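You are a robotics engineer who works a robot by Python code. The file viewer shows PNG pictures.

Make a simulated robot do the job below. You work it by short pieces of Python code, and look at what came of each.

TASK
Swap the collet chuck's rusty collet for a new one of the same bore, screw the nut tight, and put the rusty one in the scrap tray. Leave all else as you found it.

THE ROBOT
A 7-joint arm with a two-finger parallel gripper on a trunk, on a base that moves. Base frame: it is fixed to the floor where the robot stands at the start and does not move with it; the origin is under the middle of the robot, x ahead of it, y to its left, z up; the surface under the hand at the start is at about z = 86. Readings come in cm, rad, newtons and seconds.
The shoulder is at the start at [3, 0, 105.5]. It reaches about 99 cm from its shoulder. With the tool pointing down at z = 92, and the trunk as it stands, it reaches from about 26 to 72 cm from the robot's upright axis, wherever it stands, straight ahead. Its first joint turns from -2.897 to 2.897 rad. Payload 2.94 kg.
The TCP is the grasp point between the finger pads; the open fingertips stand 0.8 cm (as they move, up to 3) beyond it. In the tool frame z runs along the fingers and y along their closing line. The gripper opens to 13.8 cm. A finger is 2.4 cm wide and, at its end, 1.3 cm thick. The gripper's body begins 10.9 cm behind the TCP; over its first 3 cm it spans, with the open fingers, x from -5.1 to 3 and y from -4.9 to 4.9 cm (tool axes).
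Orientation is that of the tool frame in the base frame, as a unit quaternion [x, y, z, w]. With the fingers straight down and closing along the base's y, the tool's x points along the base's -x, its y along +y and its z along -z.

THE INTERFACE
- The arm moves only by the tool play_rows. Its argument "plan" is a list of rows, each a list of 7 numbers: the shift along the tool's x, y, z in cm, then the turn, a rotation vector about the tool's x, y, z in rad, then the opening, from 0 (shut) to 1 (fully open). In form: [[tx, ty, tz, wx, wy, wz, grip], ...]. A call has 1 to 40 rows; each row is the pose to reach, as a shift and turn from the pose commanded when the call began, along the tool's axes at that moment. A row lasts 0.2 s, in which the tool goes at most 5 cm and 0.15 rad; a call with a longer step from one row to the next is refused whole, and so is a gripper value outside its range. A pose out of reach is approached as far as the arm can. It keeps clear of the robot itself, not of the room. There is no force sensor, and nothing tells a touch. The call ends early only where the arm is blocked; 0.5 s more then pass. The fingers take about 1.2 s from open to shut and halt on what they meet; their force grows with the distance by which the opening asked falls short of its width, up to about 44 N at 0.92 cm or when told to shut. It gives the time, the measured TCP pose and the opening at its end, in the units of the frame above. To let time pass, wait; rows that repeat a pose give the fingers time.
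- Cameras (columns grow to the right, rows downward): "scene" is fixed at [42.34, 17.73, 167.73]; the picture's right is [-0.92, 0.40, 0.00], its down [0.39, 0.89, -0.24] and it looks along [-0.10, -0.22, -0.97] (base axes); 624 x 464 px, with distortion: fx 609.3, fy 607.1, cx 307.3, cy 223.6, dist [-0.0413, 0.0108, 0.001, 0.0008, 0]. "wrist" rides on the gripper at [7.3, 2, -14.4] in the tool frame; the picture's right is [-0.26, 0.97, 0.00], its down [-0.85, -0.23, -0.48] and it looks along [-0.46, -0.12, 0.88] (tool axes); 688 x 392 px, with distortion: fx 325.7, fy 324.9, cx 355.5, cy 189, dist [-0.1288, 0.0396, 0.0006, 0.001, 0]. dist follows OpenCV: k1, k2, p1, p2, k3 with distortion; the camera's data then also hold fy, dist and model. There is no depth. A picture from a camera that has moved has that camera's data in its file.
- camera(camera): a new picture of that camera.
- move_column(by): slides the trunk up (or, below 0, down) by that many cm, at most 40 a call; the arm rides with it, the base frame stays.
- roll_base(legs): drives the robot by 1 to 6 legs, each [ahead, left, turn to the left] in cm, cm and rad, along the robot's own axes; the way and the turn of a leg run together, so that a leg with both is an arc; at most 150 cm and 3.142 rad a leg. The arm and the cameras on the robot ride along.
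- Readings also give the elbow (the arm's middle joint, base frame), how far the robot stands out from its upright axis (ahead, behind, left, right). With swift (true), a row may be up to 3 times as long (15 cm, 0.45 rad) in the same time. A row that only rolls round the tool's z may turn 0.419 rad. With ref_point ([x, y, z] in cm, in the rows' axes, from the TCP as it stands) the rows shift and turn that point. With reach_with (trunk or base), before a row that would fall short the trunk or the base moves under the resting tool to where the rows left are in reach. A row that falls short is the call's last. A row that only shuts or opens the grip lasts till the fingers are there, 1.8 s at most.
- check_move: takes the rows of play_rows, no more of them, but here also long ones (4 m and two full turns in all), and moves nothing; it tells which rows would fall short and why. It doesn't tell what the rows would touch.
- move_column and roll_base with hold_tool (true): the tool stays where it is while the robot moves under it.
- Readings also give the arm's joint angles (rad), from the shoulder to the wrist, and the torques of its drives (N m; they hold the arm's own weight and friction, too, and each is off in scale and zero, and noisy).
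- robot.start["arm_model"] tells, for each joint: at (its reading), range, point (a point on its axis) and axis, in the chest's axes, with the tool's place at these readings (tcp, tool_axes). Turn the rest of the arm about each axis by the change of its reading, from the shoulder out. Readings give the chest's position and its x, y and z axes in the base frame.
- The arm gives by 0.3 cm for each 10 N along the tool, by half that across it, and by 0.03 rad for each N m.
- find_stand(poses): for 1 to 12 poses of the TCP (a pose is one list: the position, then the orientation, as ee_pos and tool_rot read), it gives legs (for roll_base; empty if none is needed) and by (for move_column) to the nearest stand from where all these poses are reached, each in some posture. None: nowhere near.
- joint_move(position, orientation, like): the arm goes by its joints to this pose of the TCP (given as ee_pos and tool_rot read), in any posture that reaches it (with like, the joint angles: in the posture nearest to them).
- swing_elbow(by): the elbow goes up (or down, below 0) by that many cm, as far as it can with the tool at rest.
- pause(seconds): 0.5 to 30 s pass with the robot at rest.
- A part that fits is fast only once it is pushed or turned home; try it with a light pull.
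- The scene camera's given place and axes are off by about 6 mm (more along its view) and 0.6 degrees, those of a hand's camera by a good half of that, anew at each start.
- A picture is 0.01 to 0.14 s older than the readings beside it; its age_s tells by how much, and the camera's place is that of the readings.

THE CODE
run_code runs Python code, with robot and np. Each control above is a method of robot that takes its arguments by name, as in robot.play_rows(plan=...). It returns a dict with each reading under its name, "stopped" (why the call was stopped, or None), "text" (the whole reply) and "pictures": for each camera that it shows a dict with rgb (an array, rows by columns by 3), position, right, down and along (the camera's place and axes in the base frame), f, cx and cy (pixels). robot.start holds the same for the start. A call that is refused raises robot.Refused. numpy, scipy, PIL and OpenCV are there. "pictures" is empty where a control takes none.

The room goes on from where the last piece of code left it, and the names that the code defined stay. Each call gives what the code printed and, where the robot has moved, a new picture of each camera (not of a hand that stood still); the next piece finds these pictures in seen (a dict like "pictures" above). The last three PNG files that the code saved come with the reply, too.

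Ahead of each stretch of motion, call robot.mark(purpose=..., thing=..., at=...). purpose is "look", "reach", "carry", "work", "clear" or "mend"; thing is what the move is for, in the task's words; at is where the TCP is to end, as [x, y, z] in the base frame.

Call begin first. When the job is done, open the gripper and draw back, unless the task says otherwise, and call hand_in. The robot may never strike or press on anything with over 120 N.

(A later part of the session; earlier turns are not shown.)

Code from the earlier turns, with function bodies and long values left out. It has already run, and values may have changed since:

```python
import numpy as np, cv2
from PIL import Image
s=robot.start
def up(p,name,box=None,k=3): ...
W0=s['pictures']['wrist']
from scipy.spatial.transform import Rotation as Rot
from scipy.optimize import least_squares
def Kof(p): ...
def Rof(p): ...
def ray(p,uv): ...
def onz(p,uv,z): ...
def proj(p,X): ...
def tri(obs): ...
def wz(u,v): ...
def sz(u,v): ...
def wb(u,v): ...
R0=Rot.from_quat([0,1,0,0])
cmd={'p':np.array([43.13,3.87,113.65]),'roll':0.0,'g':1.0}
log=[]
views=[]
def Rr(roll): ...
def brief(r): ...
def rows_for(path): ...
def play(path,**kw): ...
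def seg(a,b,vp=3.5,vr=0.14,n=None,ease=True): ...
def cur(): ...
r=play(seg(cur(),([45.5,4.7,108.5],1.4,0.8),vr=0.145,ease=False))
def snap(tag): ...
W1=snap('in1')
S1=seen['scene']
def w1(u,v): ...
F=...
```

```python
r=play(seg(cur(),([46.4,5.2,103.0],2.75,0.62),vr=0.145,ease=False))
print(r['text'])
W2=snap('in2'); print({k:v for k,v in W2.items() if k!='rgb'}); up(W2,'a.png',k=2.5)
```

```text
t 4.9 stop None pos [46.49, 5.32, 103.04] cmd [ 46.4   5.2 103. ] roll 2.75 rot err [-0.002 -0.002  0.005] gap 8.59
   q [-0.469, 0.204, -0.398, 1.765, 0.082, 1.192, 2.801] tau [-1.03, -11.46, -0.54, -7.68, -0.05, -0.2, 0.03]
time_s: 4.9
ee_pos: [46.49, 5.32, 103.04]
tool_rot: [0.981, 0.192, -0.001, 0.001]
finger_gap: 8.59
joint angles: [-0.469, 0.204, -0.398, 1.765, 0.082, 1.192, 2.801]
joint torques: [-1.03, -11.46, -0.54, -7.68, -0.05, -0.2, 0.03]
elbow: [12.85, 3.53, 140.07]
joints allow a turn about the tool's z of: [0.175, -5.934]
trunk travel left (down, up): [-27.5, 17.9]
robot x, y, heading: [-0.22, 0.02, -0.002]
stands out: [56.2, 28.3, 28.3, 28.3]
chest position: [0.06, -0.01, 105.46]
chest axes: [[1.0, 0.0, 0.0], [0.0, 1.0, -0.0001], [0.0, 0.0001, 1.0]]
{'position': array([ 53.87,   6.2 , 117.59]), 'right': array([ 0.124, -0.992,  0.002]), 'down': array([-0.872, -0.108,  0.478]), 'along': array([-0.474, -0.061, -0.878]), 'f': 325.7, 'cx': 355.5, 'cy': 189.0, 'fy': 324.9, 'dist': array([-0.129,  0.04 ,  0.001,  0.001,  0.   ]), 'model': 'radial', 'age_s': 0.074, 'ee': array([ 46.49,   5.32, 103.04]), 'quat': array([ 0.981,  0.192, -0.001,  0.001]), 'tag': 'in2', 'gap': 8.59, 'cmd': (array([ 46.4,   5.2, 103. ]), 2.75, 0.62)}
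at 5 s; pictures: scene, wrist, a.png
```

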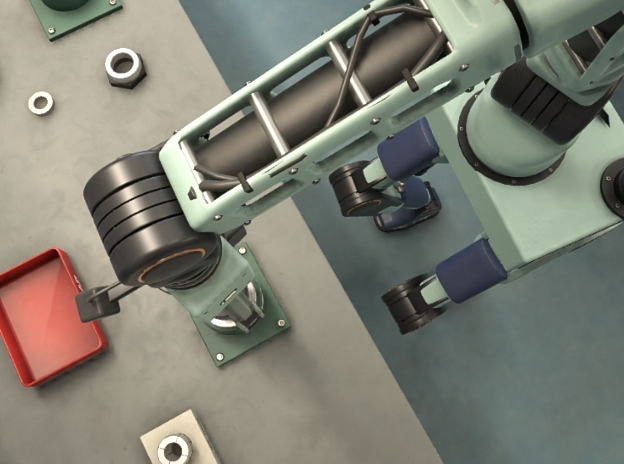

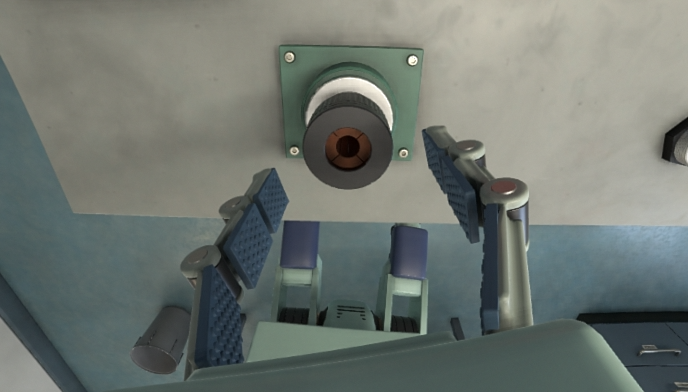

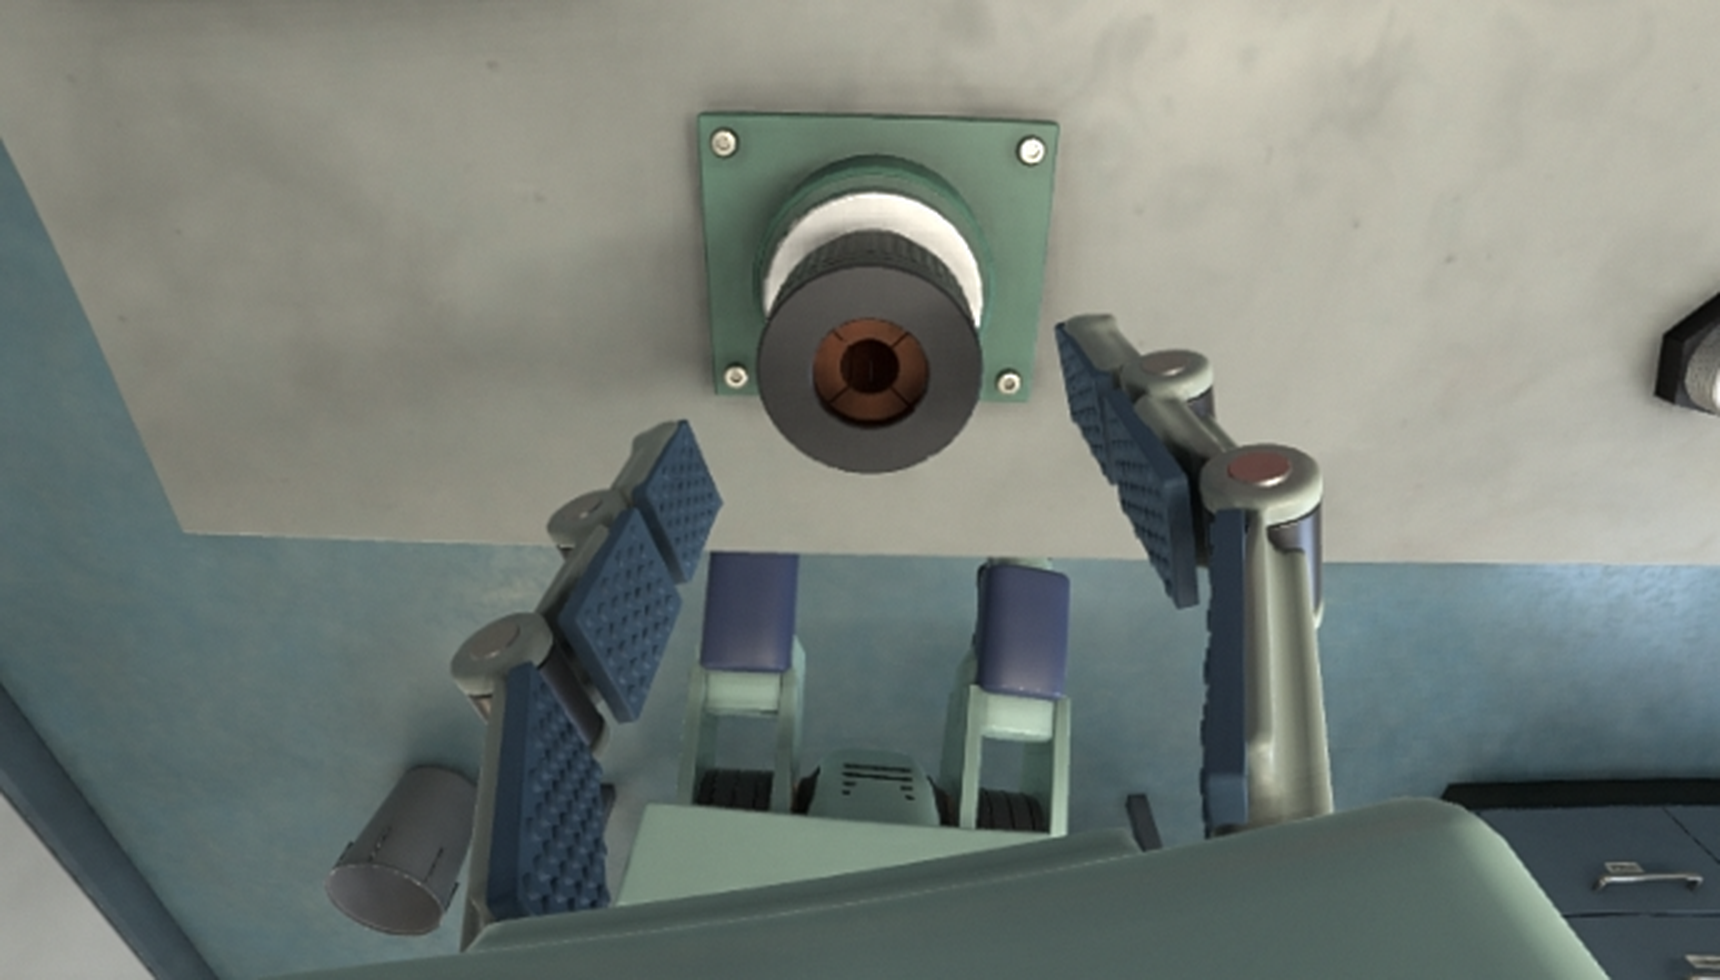

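```python
up(W2,'a.png',box=(270,35,430,195),k=7)
def fingers(p,name):
    im=Image.fromarray(p['rgb'])
    a=im.crop((190,150,310,270)).resize((840,840),Image.LANCZOS); b=im.crop((405,110,525,230)).resize((840,840),Image.LANCZOS)
    o=Image.new('RGB',(1680,840)); o.paste(a,(0,0)); o.paste(b,(840,0)); o.save(name)
fingers(W2,'b.png'); fingers(W0,'c.png')
```

```text
at 5 s; pictures: a.png, b.png, c.png
```

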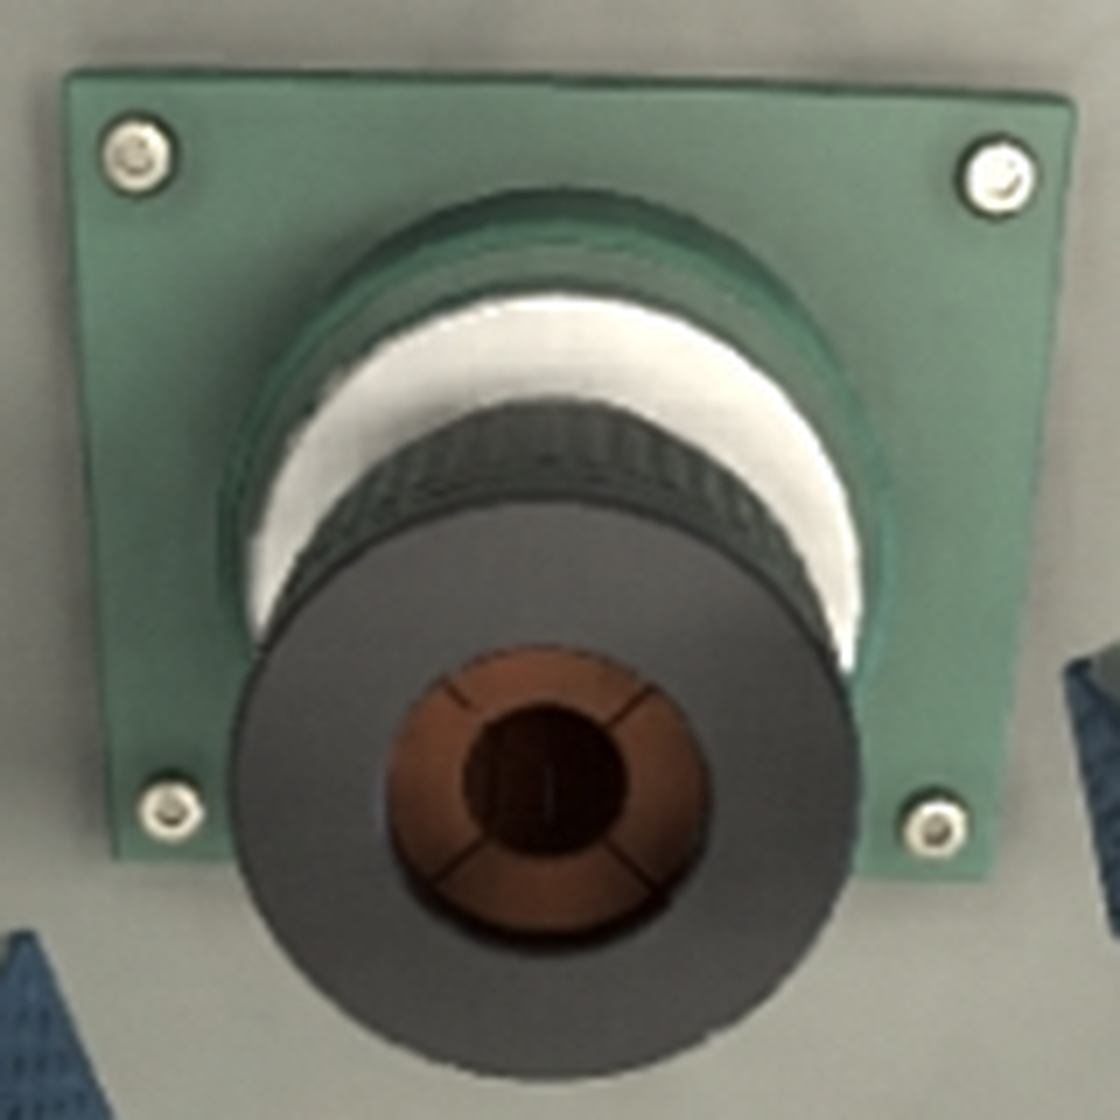

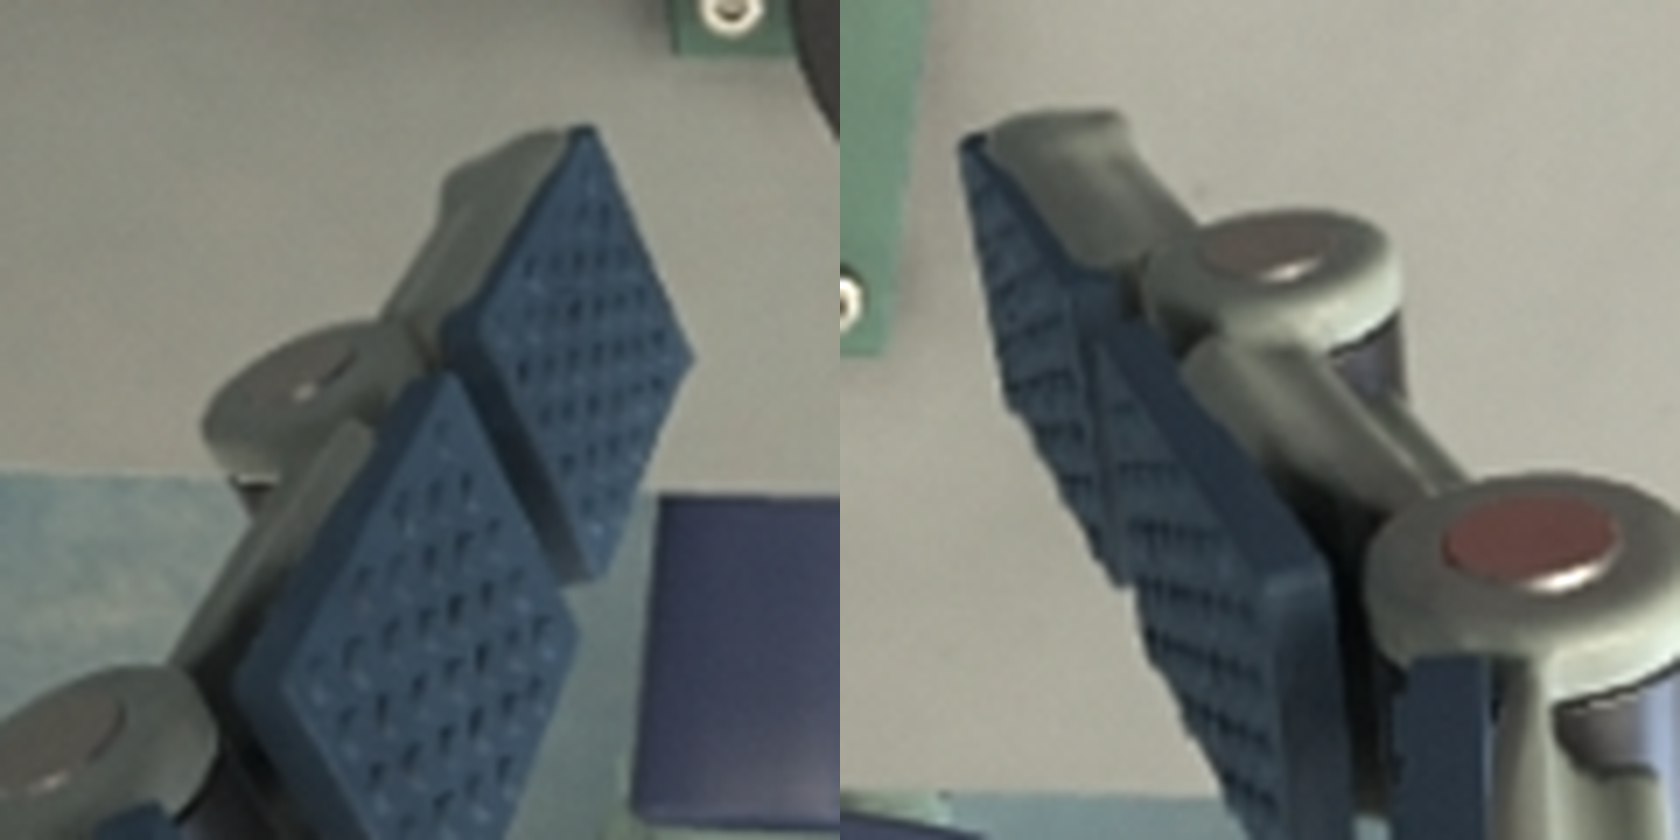

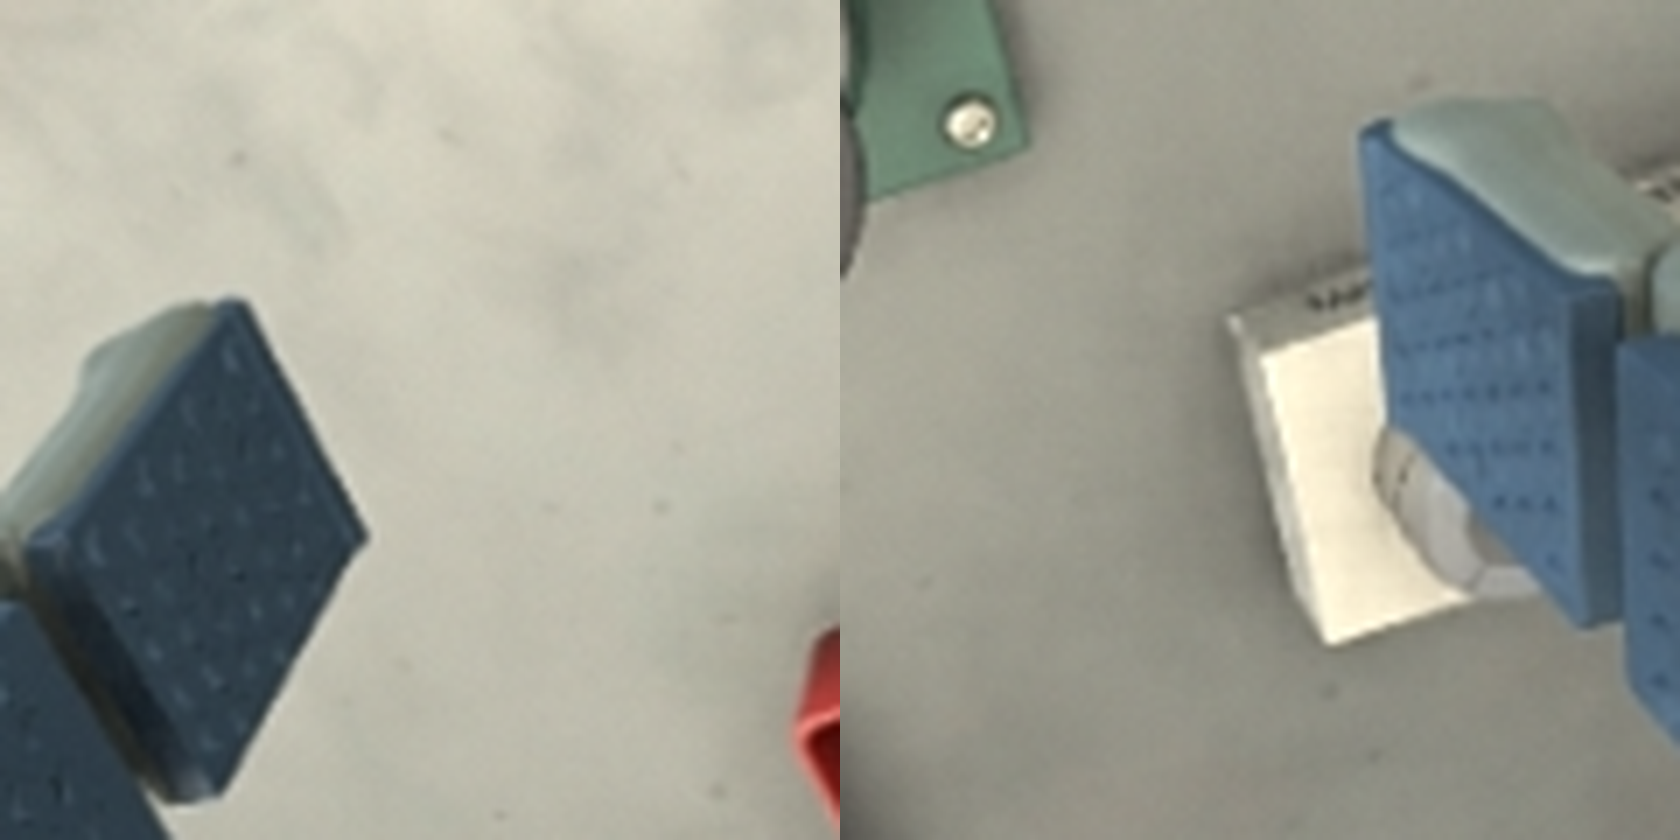

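```python
def w2(u,v): return (270+u/7-.5,35+v/7-.5)
for k,uv in dict(b_fl=(136,155),b_fr=(997,180),b_nl=(171,810),b_nr=(934,828),nut=(547,797),col=(546,781),c_fl=(67,82),c_fr=(1074,107),c_nl=(115,861),c_nr=(992,881)).items():
    F[k].append((W2,w2(*uv)))
Rm0=Rot.from_rotvec([-0.348,-0.453,1.793]); tm0=np.array([7.3,2.0,-14.4])
def camview(p,mt,dp=np.zeros(6)):
    Rt=Rot.from_rotvec(dp[3:])*Rot.from_quat(p['quat']); Rm=Rot.from_rotvec(mt[3:])*Rm0
    R=(Rt*Rm).as_matrix()
    q=dict(p); q.update(position=p['ee']+dp[:3]+Rt.apply(tm0+mt[:3]),right=R[:,0],down=R[:,1],along=R[:,2]); return q
def toolview(mt,p=W0):
    R=(Rot.from_rotvec(mt[3:])*Rm0).as_matrix(); q=dict(p); q.update(position=tm0+mt[:3],right=R[:,0],down=R[:,1],along=R[:,2]); return q
def fa(u,v): return (190+u/7-.5,150+v/7-.5)
def fb(u,v): return (405+(u-840)/7-.5,110+v/7-.5)
fing=[(13.81,[(1,-1,fa(243,298)),(-1,-1,fa(370,538)),(1,1,fb(1360,135)),(-1,1,fb(1388,425))]),
      (8.59,[(1,-1,fa(595,126)),(-1,-1,fa(696,358)),(1,1,fb(958,147)),(-1,1,fb(1008,408))])]
def BA(F,usef=True,verbose=True):
    V=[]
    for v in F.values():
        for p,_ in v:
            if not any(p is q for q in V): V.append(p)
    names=list(F); X0=np.array([tri([(camview(p,np.zeros(6)),uv) for p,uv in F[k]])[0] for k in names])
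    nv=len(V); nf=len(fing)
    def unpack(x): return x[:6],x[6:6+6*nv].reshape(nv,6),x[6+6*nv:6+6*nv+nf+2],x[8+6*nv+nf:].reshape(-1,3)
    def res(x):
        mt,dp,fz,X=unpack(x); C=[camview(p,mt,dp[i]) for i,p in enumerate(V)]; out=[]
        for k,Xk in zip(names,X):
            for p,uv in F[k]:
                i=[j for j,q in enumerate(V) if q is p][0]
                out+=list((proj(C[i],Xk)[0]-uv)/(0.35 if k[0]=='b' else 0.6))
        out+=list(mt[:3]/0.25)+list(mt[3:]/0.005)+list((dp[:,:3]/0.05).ravel())+list((dp[:,3:]/0.002).ravel())
        T=toolview(mt)
        for j,(g,L) in enumerate(fing):
            for sx,sy,uv in L: out+=list((proj(T,[sx*fz[nf],sy*(g/2+fz[nf+1]),fz[j]])[0]-uv)/(0.8 if usef else 50))
        out+=[(fz[0]-0.8)/0.08,(fz[nf]-1.2)/0.1,fz[nf+1]/0.08]
        return np.array(out)
    x0=np.r_[np.zeros(6+6*nv),[0.8]+[2.3]*(nf-1),1.2,0,X0.ravel()]
    o=least_squares(res,x0); mt,dp,fz,X=unpack(o.x)
    sd=np.sqrt(np.diag(np.linalg.inv(o.jac.T@o.jac))); smt,_,sfz,sX=unpack(sd)
    if verbose:
        print('cost',o.cost,len(o.fun),'mount',mt,smt,'fz',fz,sfz); print(dp)
        for k,a,b in zip(names,X,sX): print(k,a,b)
    for i,p in enumerate(V): p['dp']=dp[i]
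    return mt,dict(zip(names,X))
BA(F,False); MT,PT=BA(F)
```

```text
cost 3.095867426081801 103 mount [ 0.088  0.223  0.002 -0.002  0.001 -0.001] [0.16  0.087 0.249 0.002 0.004 0.005] fz [ 0.8   2.54  1.2  -0.  ] [0.08 3.16 0.1  0.08]
[[ 0.009 -0.001  0.005 -0.    -0.001 -0.   ]
 [-0.009  0.018 -0.011  0.001  0.    -0.   ]
 [-0.    -0.017  0.007 -0.     0.     0.   ]]
b_fr [51.491  0.52  87.187] [0.09  0.083 0.565]
b_fl [50.485 11.379 87.187] [0.085 0.113 0.547]
b_nl [41.591 10.531 87.192] [0.085 0.099 0.512]
b_nr [42.642 -0.29  87.263] [0.073 0.077 0.519]
nut [46.566  5.541 97.847] [0.051 0.052 0.41 ]
col [46.561  5.541 97.43 ] [0.051 0.052 0.414]
c_nl [40.6   11.333 86.975] [0.102 0.112 0.528]
c_nr [41.806 -1.334 86.937] [0.09  0.1   0.538]
c_fr [52.514 -0.26  87.053] [0.109 0.106 0.596]
c_fl [51.283 12.367 86.99 ] [0.1   0.131 0.571]
cost 4.071426013859841 103 mount [ 0.185  0.201 -0.096 -0.002 -0.001 -0.002] [0.088 0.052 0.127 0.002 0.003 0.003] fz [ 0.81   2.543  1.173 -0.013] [0.077 0.108 0.019 0.045]
[[ 0.008  0.01   0.008  0.    -0.001 -0.   ]
 [-0.001  0.016 -0.009  0.001  0.    -0.   ]
 [-0.007 -0.026  0.001 -0.001  0.     0.   ]]
b_fr [51.527  0.511 87.088] [0.067 0.072 0.355]
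b_fl [50.501 11.434 87.089] [0.061 0.083 0.331]
b_nl [41.558 10.57  87.112] [0.071 0.072 0.306]
b_nr [42.626 -0.309 87.184] [0.064 0.069 0.316]
nut [46.561  5.559 97.784] [0.047 0.046 0.179]
col [46.556  5.56  97.366] [0.047 0.047 0.184]
c_nl [40.561 11.374 86.896] [0.087 0.084 0.335]
c_nr [41.788 -1.359 86.861] [0.08 0.09 0.35]
c_fr [52.557 -0.274 86.953] [0.083 0.094 0.399]
c_fl [51.303 12.428 86.891] [0.073 0.098 0.367]
at 5 s; pictures: none, as the robot has not moved
```

```python
AX=np.array([46.56,5.555])
def CV(p): return camview(p,MT,p.get('dp',np.zeros(6)))
def rad(p,uvs,z,c=None):
    P=onz(CV(p),np.array(uvs),z); return np.linalg.norm(P[:,:2]-(AX if c is None else c),axis=1)
def zfor(p,uv,R,c=None,lo=84,hi=104):
    zs=np.linspace(lo,hi,2001); C=CV(p); d=ray(C,uv)[0]; o=C['position']; P=o+((zs-o[2])/d[2])[:,None]*d
    e=np.linalg.norm(P[:,:2]-(AX if c is None else c),axis=1)-R
    return zs[np.where(np.diff(np.sign(e)))[0]]
print('nut R',rad(W2,[w2(233,790),w2(861,790),w2(547,1081),w2(548,500)],97.78),rad(W1,[w1(313,870),w1(905,860),w1(607,1152),w1(607,581)],97.78))
print('hole R',rad(W2,[w2(386,797),w2(713,797),w2(548,646),w2(548,957)],97.78))
print('bore R',rad(W2,[w2(463,781),w2(629,781),w2(546,703),w2(546,858)],97.37),rad(W1,[w1(529,860),w1(684,860),w1(606,784),w1(606,937)],97.37))
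Rn=2.92
print('nut bottom',zfor(W2,w2(552,398),Rn),zfor(W0,wz(625,483),Rn),zfor(W1,w1(600,520),Rn))
for z in (90,91,92,93,94): print(z,'flange',rad(W2,[w2(555,293),w2(248,570),w2(860,590)],z),rad(W1,[w1(595,430),w1(294,720)],z),rad(W0,[wz(600,392),wz(351,630)],z))
def overlay(p,circles,name,box,k=7,pts=()):
    im=Image.fromarray(p['rgb']).crop(box); im=np.array(im.resize((im.width*k,im.height*k),Image.LANCZOS)); C=CV(p)
    a=np.linspace(0,2*np.pi,90)
    for (cx,cy,z,R) in circles:
        uv=proj(C,np.c_[cx+R*np.cos(a),cy+R*np.sin(a),np.full_like(a,z)])
        for u in (uv+.5-box[:2])*k: cv2.circle(im,(int(u[0]),int(u[1])),1,(255,255,0),-1)
    for X in pts:
        u=(proj(C,X)[0]+.5-box[:2])*k; cv2.circle(im,(int(u[0]),int(u[1])),3,(0,255,255),-1)
    Image.fromarray(im).save(name)
overlay(W2,[(*AX,97.78,Rn),(*AX,94.8,Rn)],'a.png',(270,35,430,195))
overlay(W0,[(*AX,97.78,Rn),(*AX,94.8,Rn)],'b.png',(300,40,450,180),k=8)
```

```text
nut R [2.907 2.906 2.996 2.784] [2.9   2.927 2.968 2.806]
hole R [1.489 1.536 1.454 1.641]
bore R [0.796 0.766 0.773 0.786] [0.774 0.773 0.769 0.795]
nut bottom [94.1] [94.31] [94.53]
90 flange [3.313 3.816 3.762] [3.359 3.73 ] [3.256 3.67 ]
91 flange [3.474 3.673 3.628] [3.465 3.638] [3.452 3.624]
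92 flange [3.634 3.553 3.518] [3.57  3.559] [3.649 3.601]
93 flange [3.794 3.458 3.434] [3.676 3.493] [3.846 3.601]
94 flange [3.955 3.391 3.377] [3.783 3.442] [4.044 3.624]
at 5 s; pictures: a.png, b.png
```

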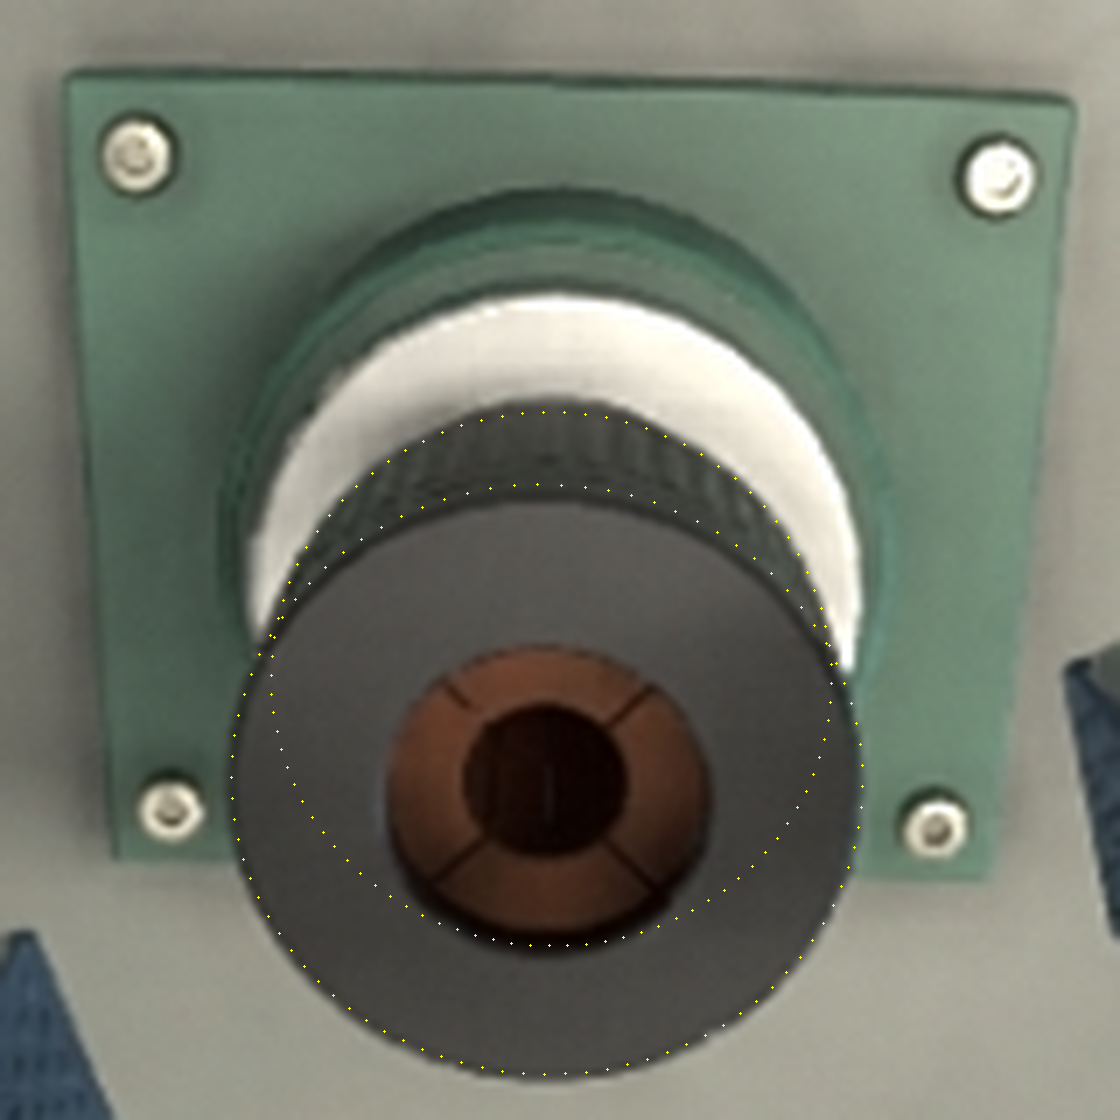

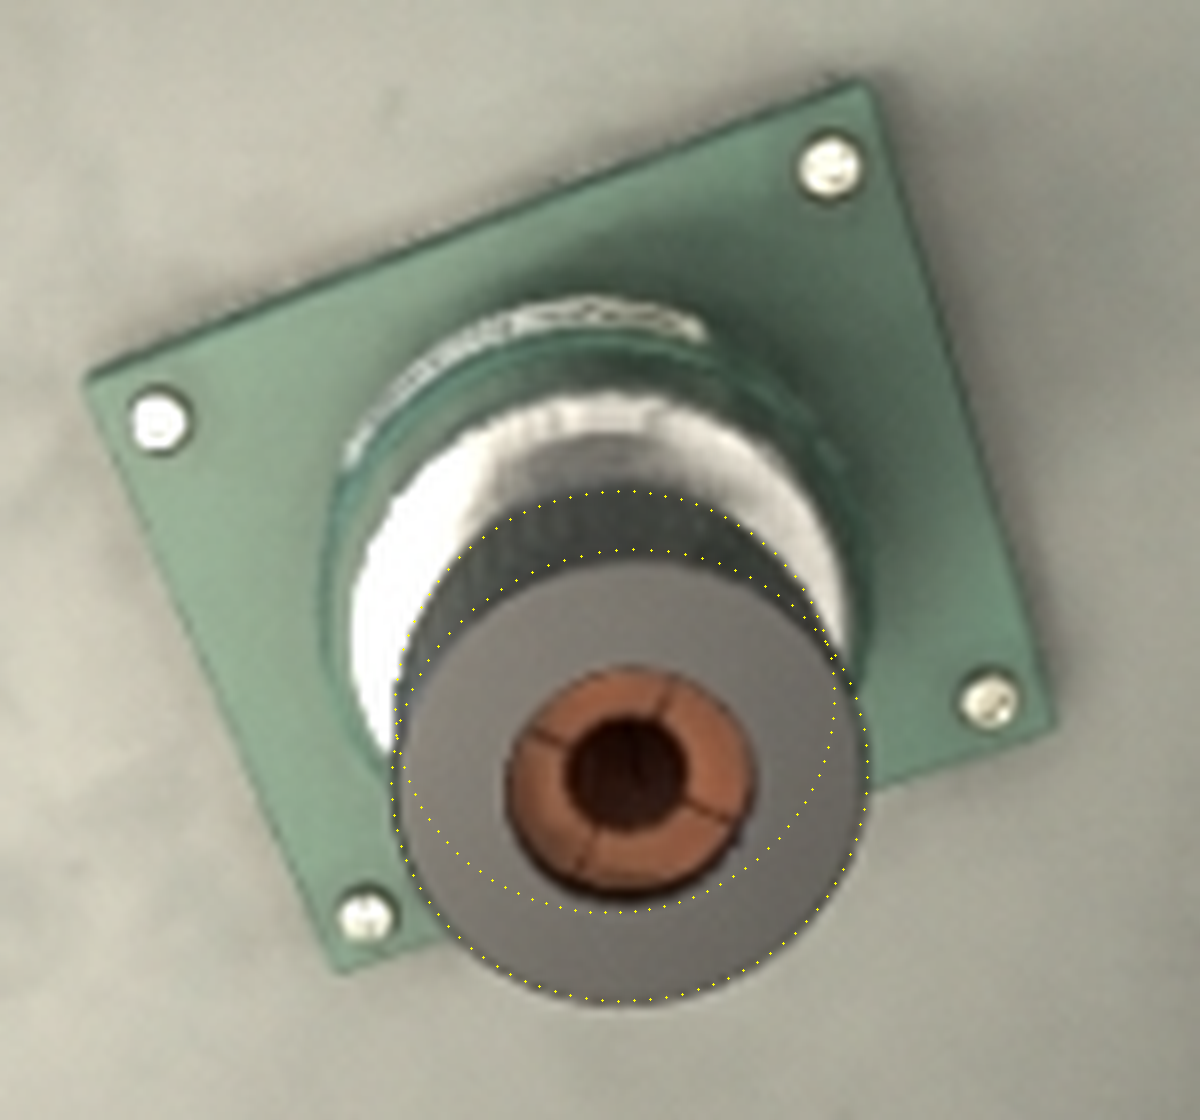

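```python
robot.mark(purpose='reach',thing='collet nut',at=[46.53,5.52,97.8])
tgt=np.array([46.53,5.52,97.8])
path=seg(cur(),(tgt,2.85,0.55),n=5)+[(tgt,2.85,0.55),(tgt,2.85,0.0)]
r=play(path); print(r['text'])
W3=snap('grip1'); up(W3,'a.png',box=(230,90,490,310),k=5)
```

```text
t 7.3 stop None pos [46.64, 5.58, 97.76] cmd [46.53  5.52 97.8 ] roll 2.85 rot err [-0.002 -0.     0.   ] gap 5.79
   q [-0.471, 0.26, -0.401, 1.855, 0.115, 1.049, 2.875] tau [-1.24, -10.89, -1.49, -7.79, -0.06, -0.07, 0.1]
time_s: 7.3
ee_pos: [46.64, 5.58, 97.76]
tool_rot: [0.989, 0.145, 0.0, 0.001]
finger_gap: 5.79
joint angles: [-0.471, 0.26, -0.401, 1.855, 0.115, 1.049, 2.875]
joint torques: [-1.24, -10.89, -1.49, -7.79, -0.06, -0.07, 0.1]
elbow: [14.79, 4.16, 139.45]
joints allow a turn about the tool's z of: [0.175, -6.109]
trunk travel left (down, up): [-27.5, 17.9]
robot x, y, heading: [-0.22, 0.02, -0.002]
stands out: [56.4, 28.3, 28.3, 28.3]
chest position: [0.06, -0.02, 105.46]
chest axes: [[1.0, 0.0, 0.0], [0.0, 1.0, 0.0], [0.0, 0.0, 1.0]]
at 7 s; pictures: scene, wrist, a.png
```

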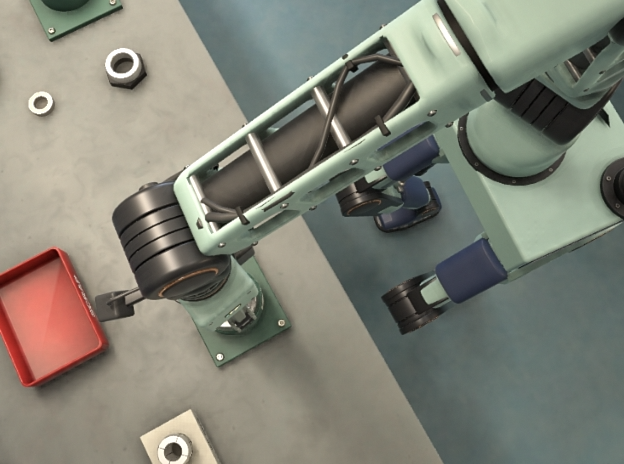

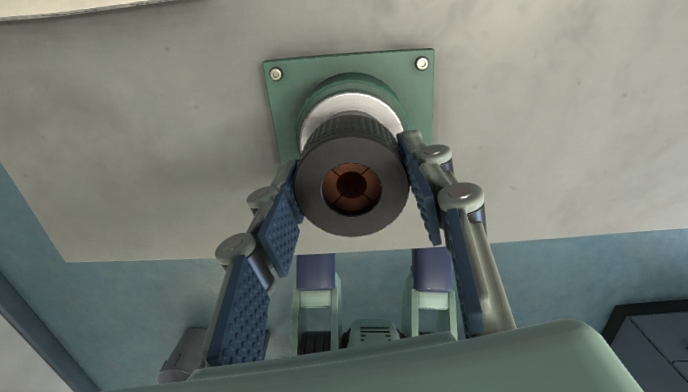

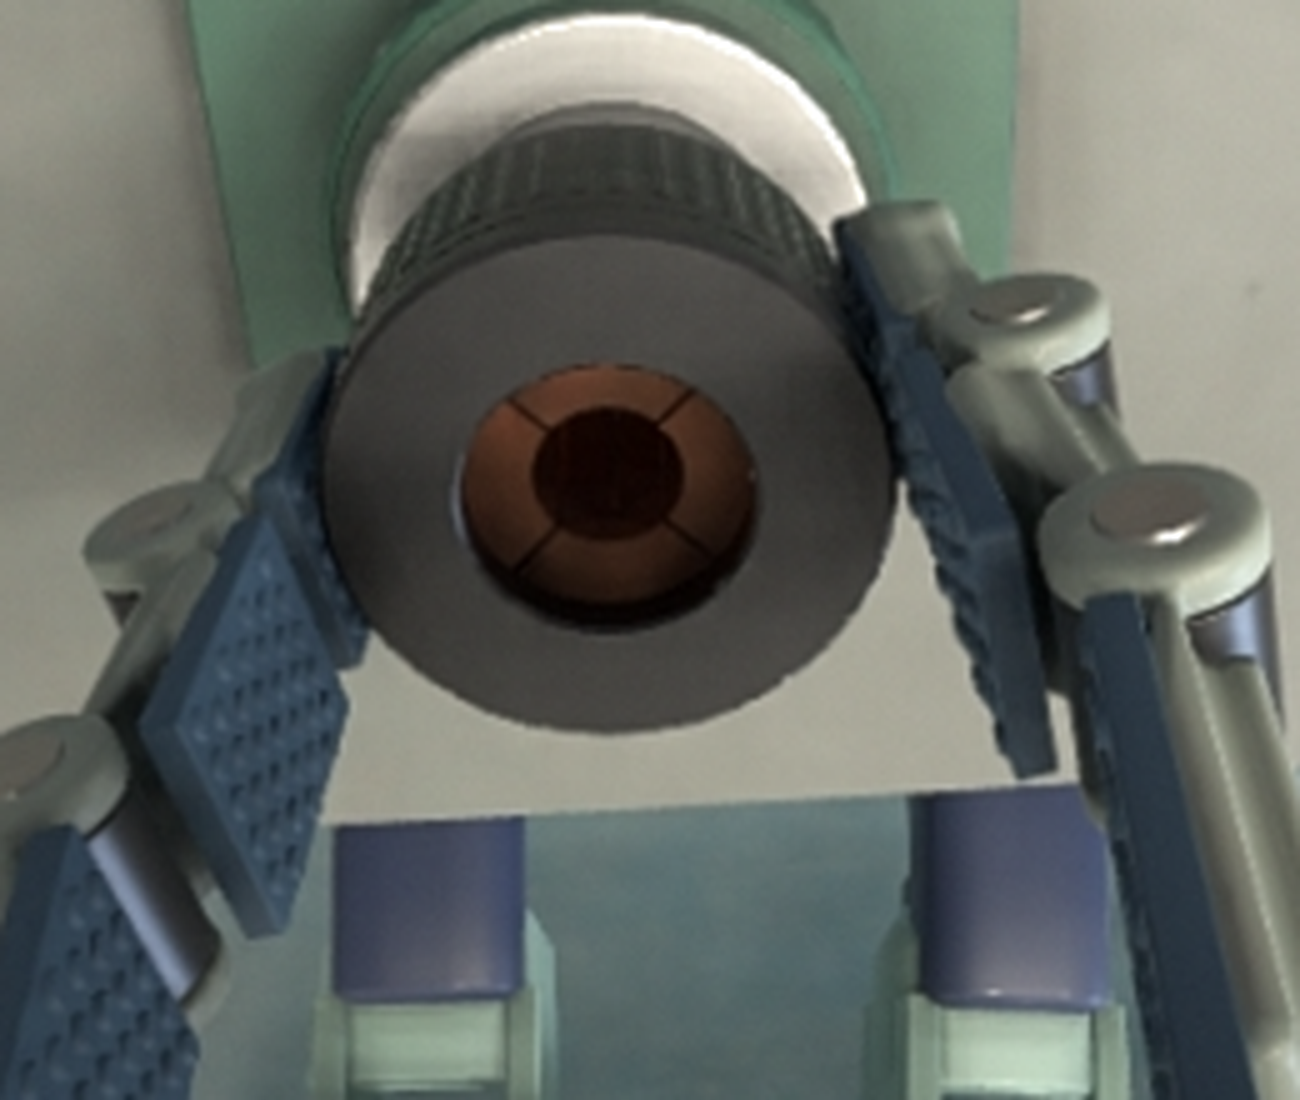

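```python
robot.mark(purpose='work',thing='collet nut (unscrew)',at=[46.53,5.52,98.2])
pitch=0.3
def helix(steps,pitch,g=0.0,extra=0.0):
    p,ro,_=cur(); out=[]; a=np.cumsum(steps)
    for i,d in enumerate(a): out.append((p+[0,0,-d/(2*np.pi)*pitch+extra*(i+1)/len(a)],ro+float(d),g))
    return out
r=play(helix([-0.04,-0.07,-0.1,-0.13]+[-0.145]*8,pitch))
W4=snap('turn1'); up(W4,'a.png',box=(230,90,490,310),k=5)
```

```text
t 10.1 stop None pos [46.63, 5.58, 97.8] cmd [46.53  5.52 97.87] roll 1.35 rot err [-0.001 -0.002 -0.006] gap 5.79
   q [-0.291, 0.243, -0.192, 1.859, 0.054, 1.044, 1.422] tau [0.49, -14.06, -1.55, -7.79, -0.41, 0.34, -0.05]
at 10 s; pictures: scene, wrist, a.png
```

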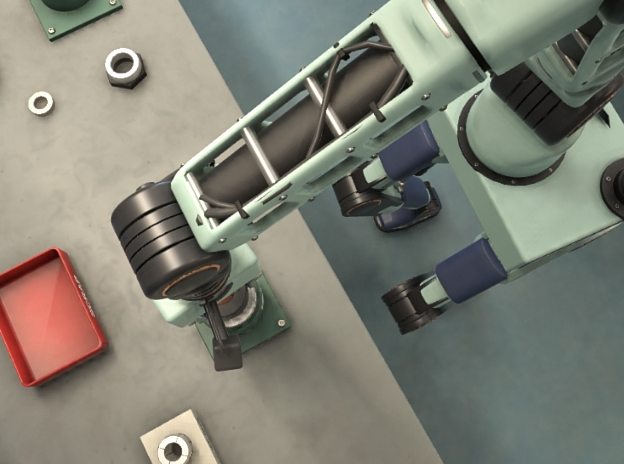

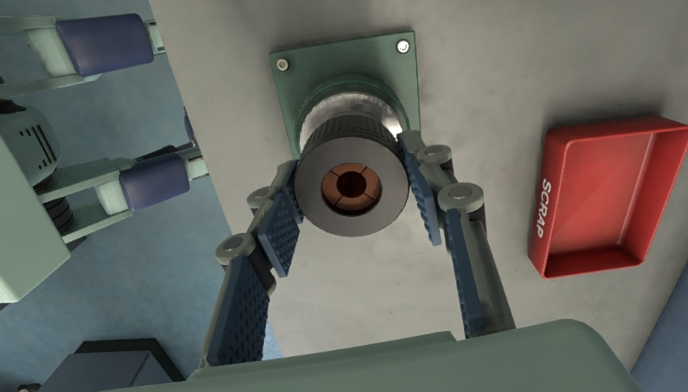

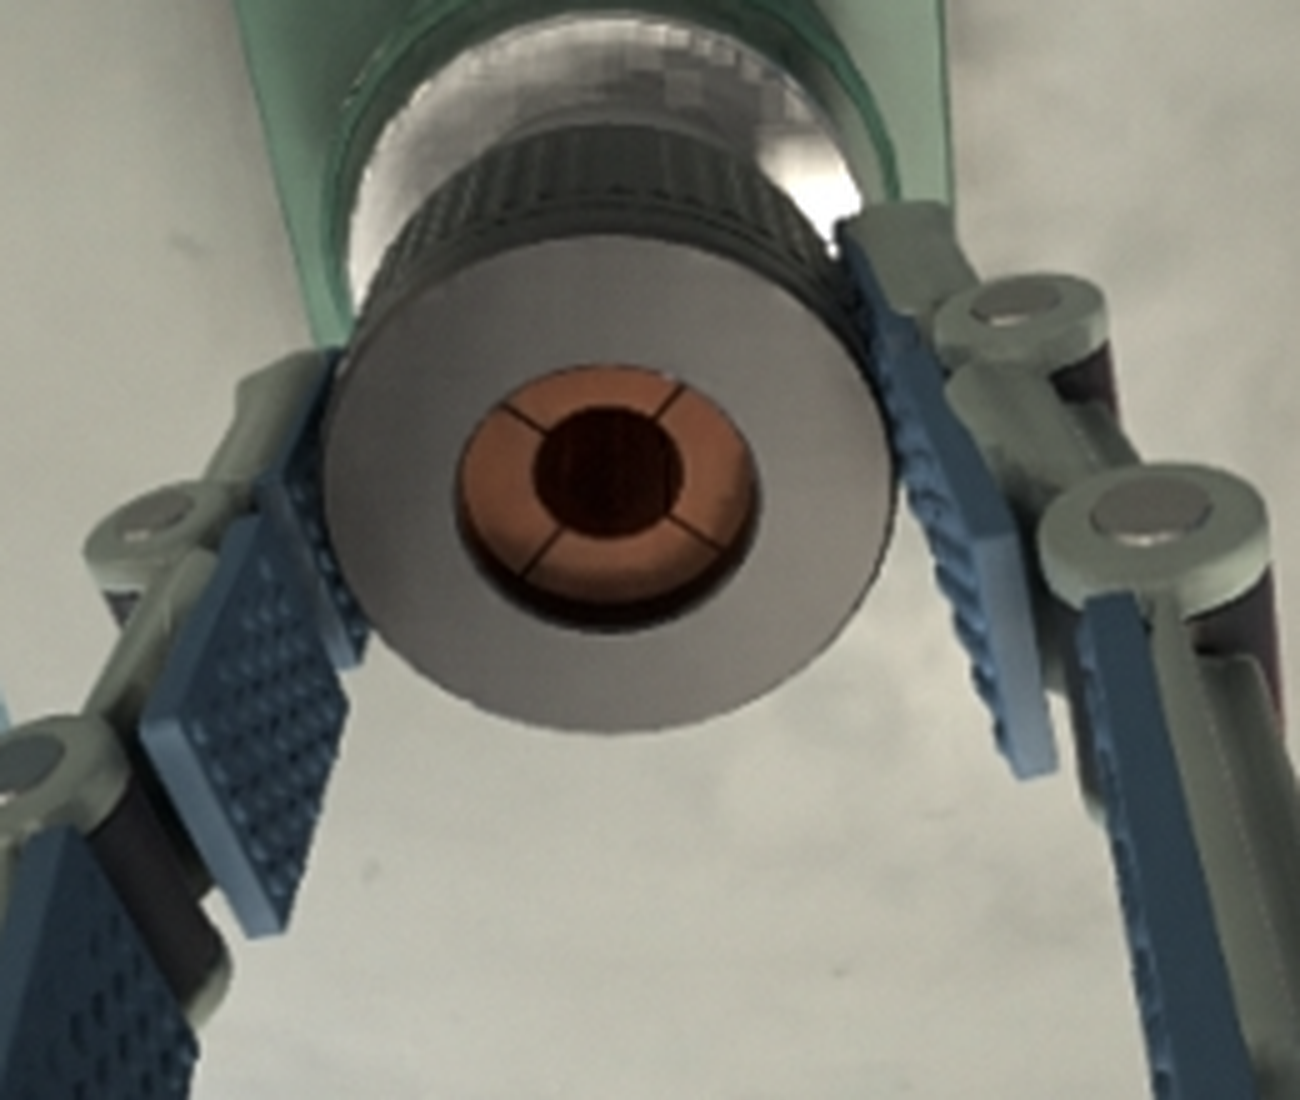

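```python
steps=[-0.15]+[-0.29]*14+[-0.14]
try:
    r=play(helix(steps,0.28))
except robot.Refused as e:
    print('refused',e)
    r=play(helix([-0.145]*30,0.28))
print(r['text'])
W5=snap('turn2'); up(W5,'a.png',box=(230,90,490,310),k=5)
```

```text
t 13.6 stop None pos [46.51, 5.56, 97.87] cmd [46.53  5.52 98.07] roll -3.0 rot err [-0.002  0.002 -0.004] gap 5.79
   q [0.211, 0.255, 0.393, 1.855, -0.113, 1.051, -2.775] tau [-0.17, -13.91, 1.01, -9.6, -0.23, -0.41, 0.01]
time_s: 13.6
ee_pos: [46.51, 5.56, 97.87]
tool_rot: [0.998, -0.069, 0.001, 0.001]
finger_gap: 5.79
joint angles: [0.211, 0.255, 0.393, 1.855, -0.113, 1.051, -2.775]
joint torques: [-0.17, -13.91, 1.01, -9.6, -0.23, -0.41, 0.01]
elbow: [15.07, -1.27, 139.37]
joints allow a turn about the tool's z of: [6.283, -0.175]
trunk travel left (down, up): [-27.5, 17.9]
robot x, y, heading: [-0.22, 0.02, -0.002]
stands out: [55.9, 28.3, 28.3, 28.3]
chest position: [0.09, -0.02, 105.46]
chest axes: [[1.0, -0.0001, -0.0004], [0.0001, 1.0, -0.0001], [0.0004, 0.0001, 1.0]]
at 14 s; pictures: scene, wrist, a.png
```

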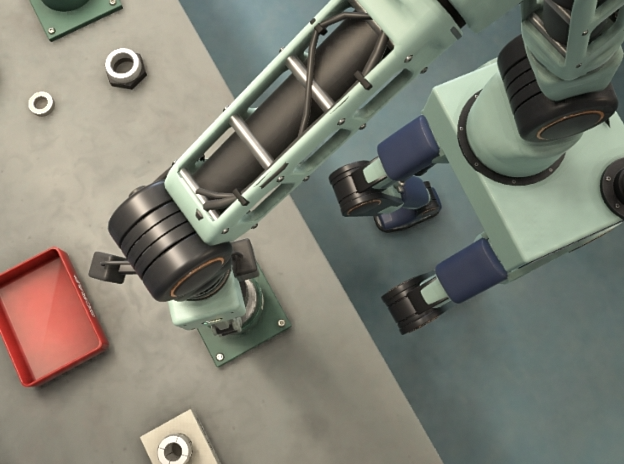

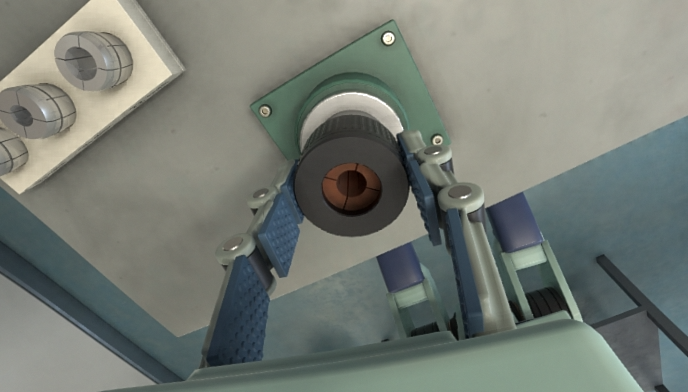

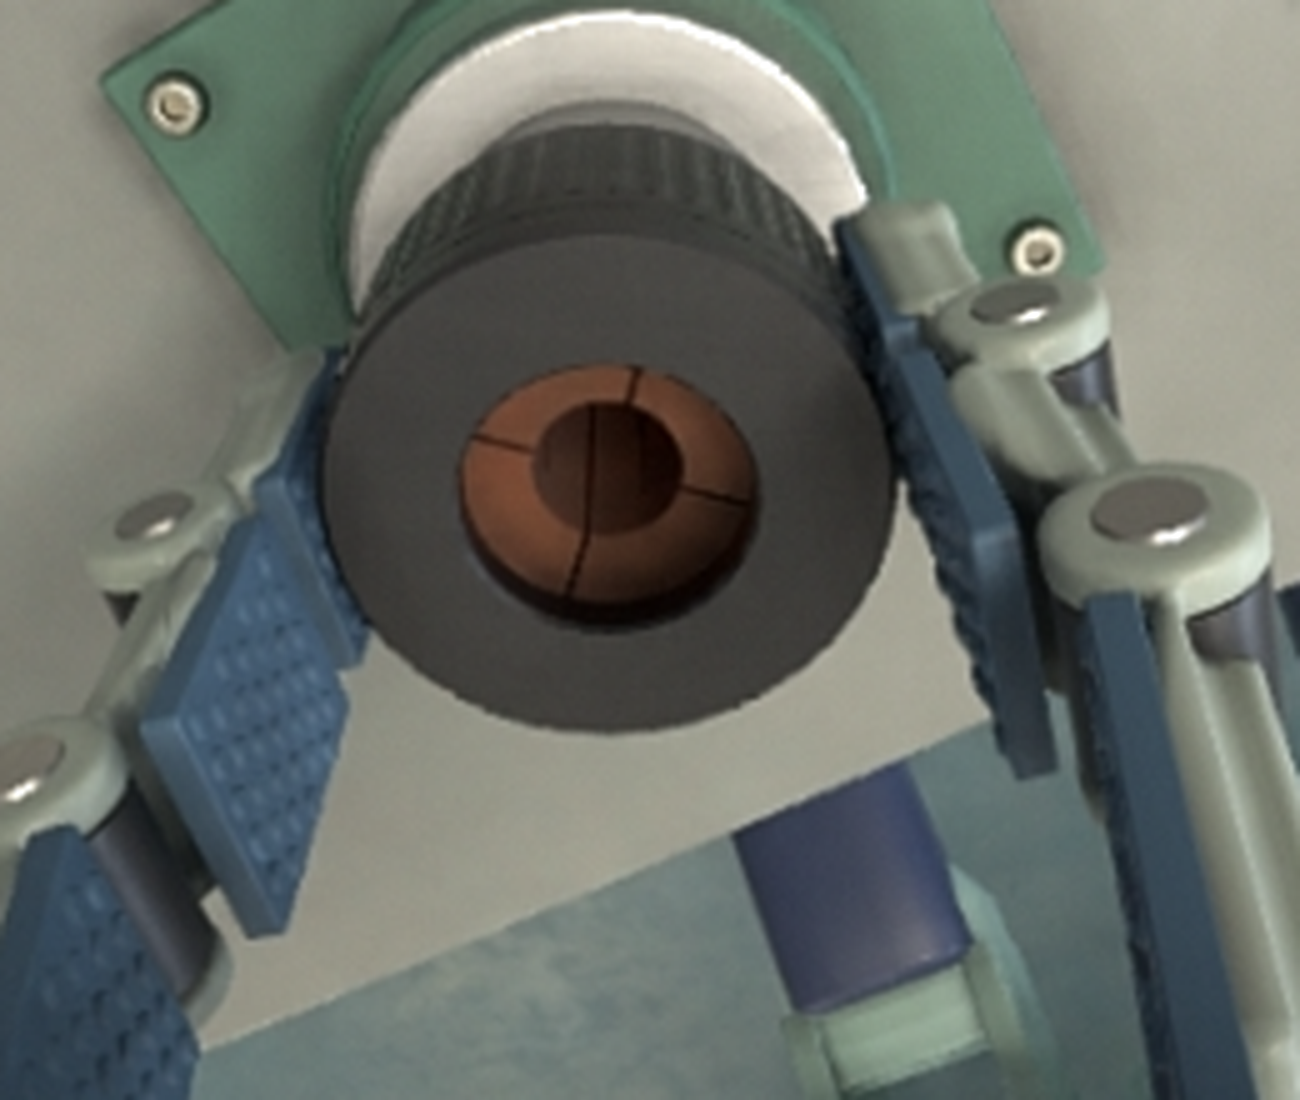

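```python
robot.mark(purpose='work',thing='collet nut (unscrew)',at=[46.52,5.53,98.2])
def rewind(to,z,gopen=0.53,xy=None):
    p,ro,_=cur(); p=p.copy(); p[2]=z
    if xy is not None: p[:2]=xy
    out=[(p,ro,0.0),(p,ro,gopen)]
    d=to-ro; n=int(np.ceil((abs(d)-0.4)/0.41)); st=[0.2]+[(abs(d)-0.4)/n]*n+[0.2]
    for a in np.cumsum(st): out.append((p,ro+np.sign(d)*float(a),gopen))
    out+=[(p,to,gopen),(p,to,0.0)]
    return out
r=play(rewind(2.85,97.9,xy=[46.52,5.53])[1:])
r=play(helix([-0.15]+[-0.3]*9+[-0.15],0.15,extra=0.25))
W6=snap('turn3'); up(W6,'a.png',box=(230,90,490,310),k=5)
```

```text
t 18.3 stop None pos [46.45, 5.47, 98.0] cmd [46.52  5.53 97.9 ] roll 2.85 rot err [ 0.    -0.002  0.005] gap 5.79
   q [-0.501, 0.26, -0.436, 1.855, 0.126, 1.054, 2.869] tau [-1.8, -10.86, 0.04, -7.95, 0.52, -0.33, 0.22]
t 20.9 stop None pos [46.69, 5.57, 97.97] cmd [46.52  5.53 98.22] roll -0.15 rot err [-0.002 -0.006 -0.004] gap 5.79
   q [-0.147, 0.236, -0.023, 1.855, 0.007, 1.044, -0.031] tau [-1.27, -14.02, 0.82, -8.39, 0.33, 0.5, 0.01]
at 21 s; pictures: scene, wrist, a.png
```

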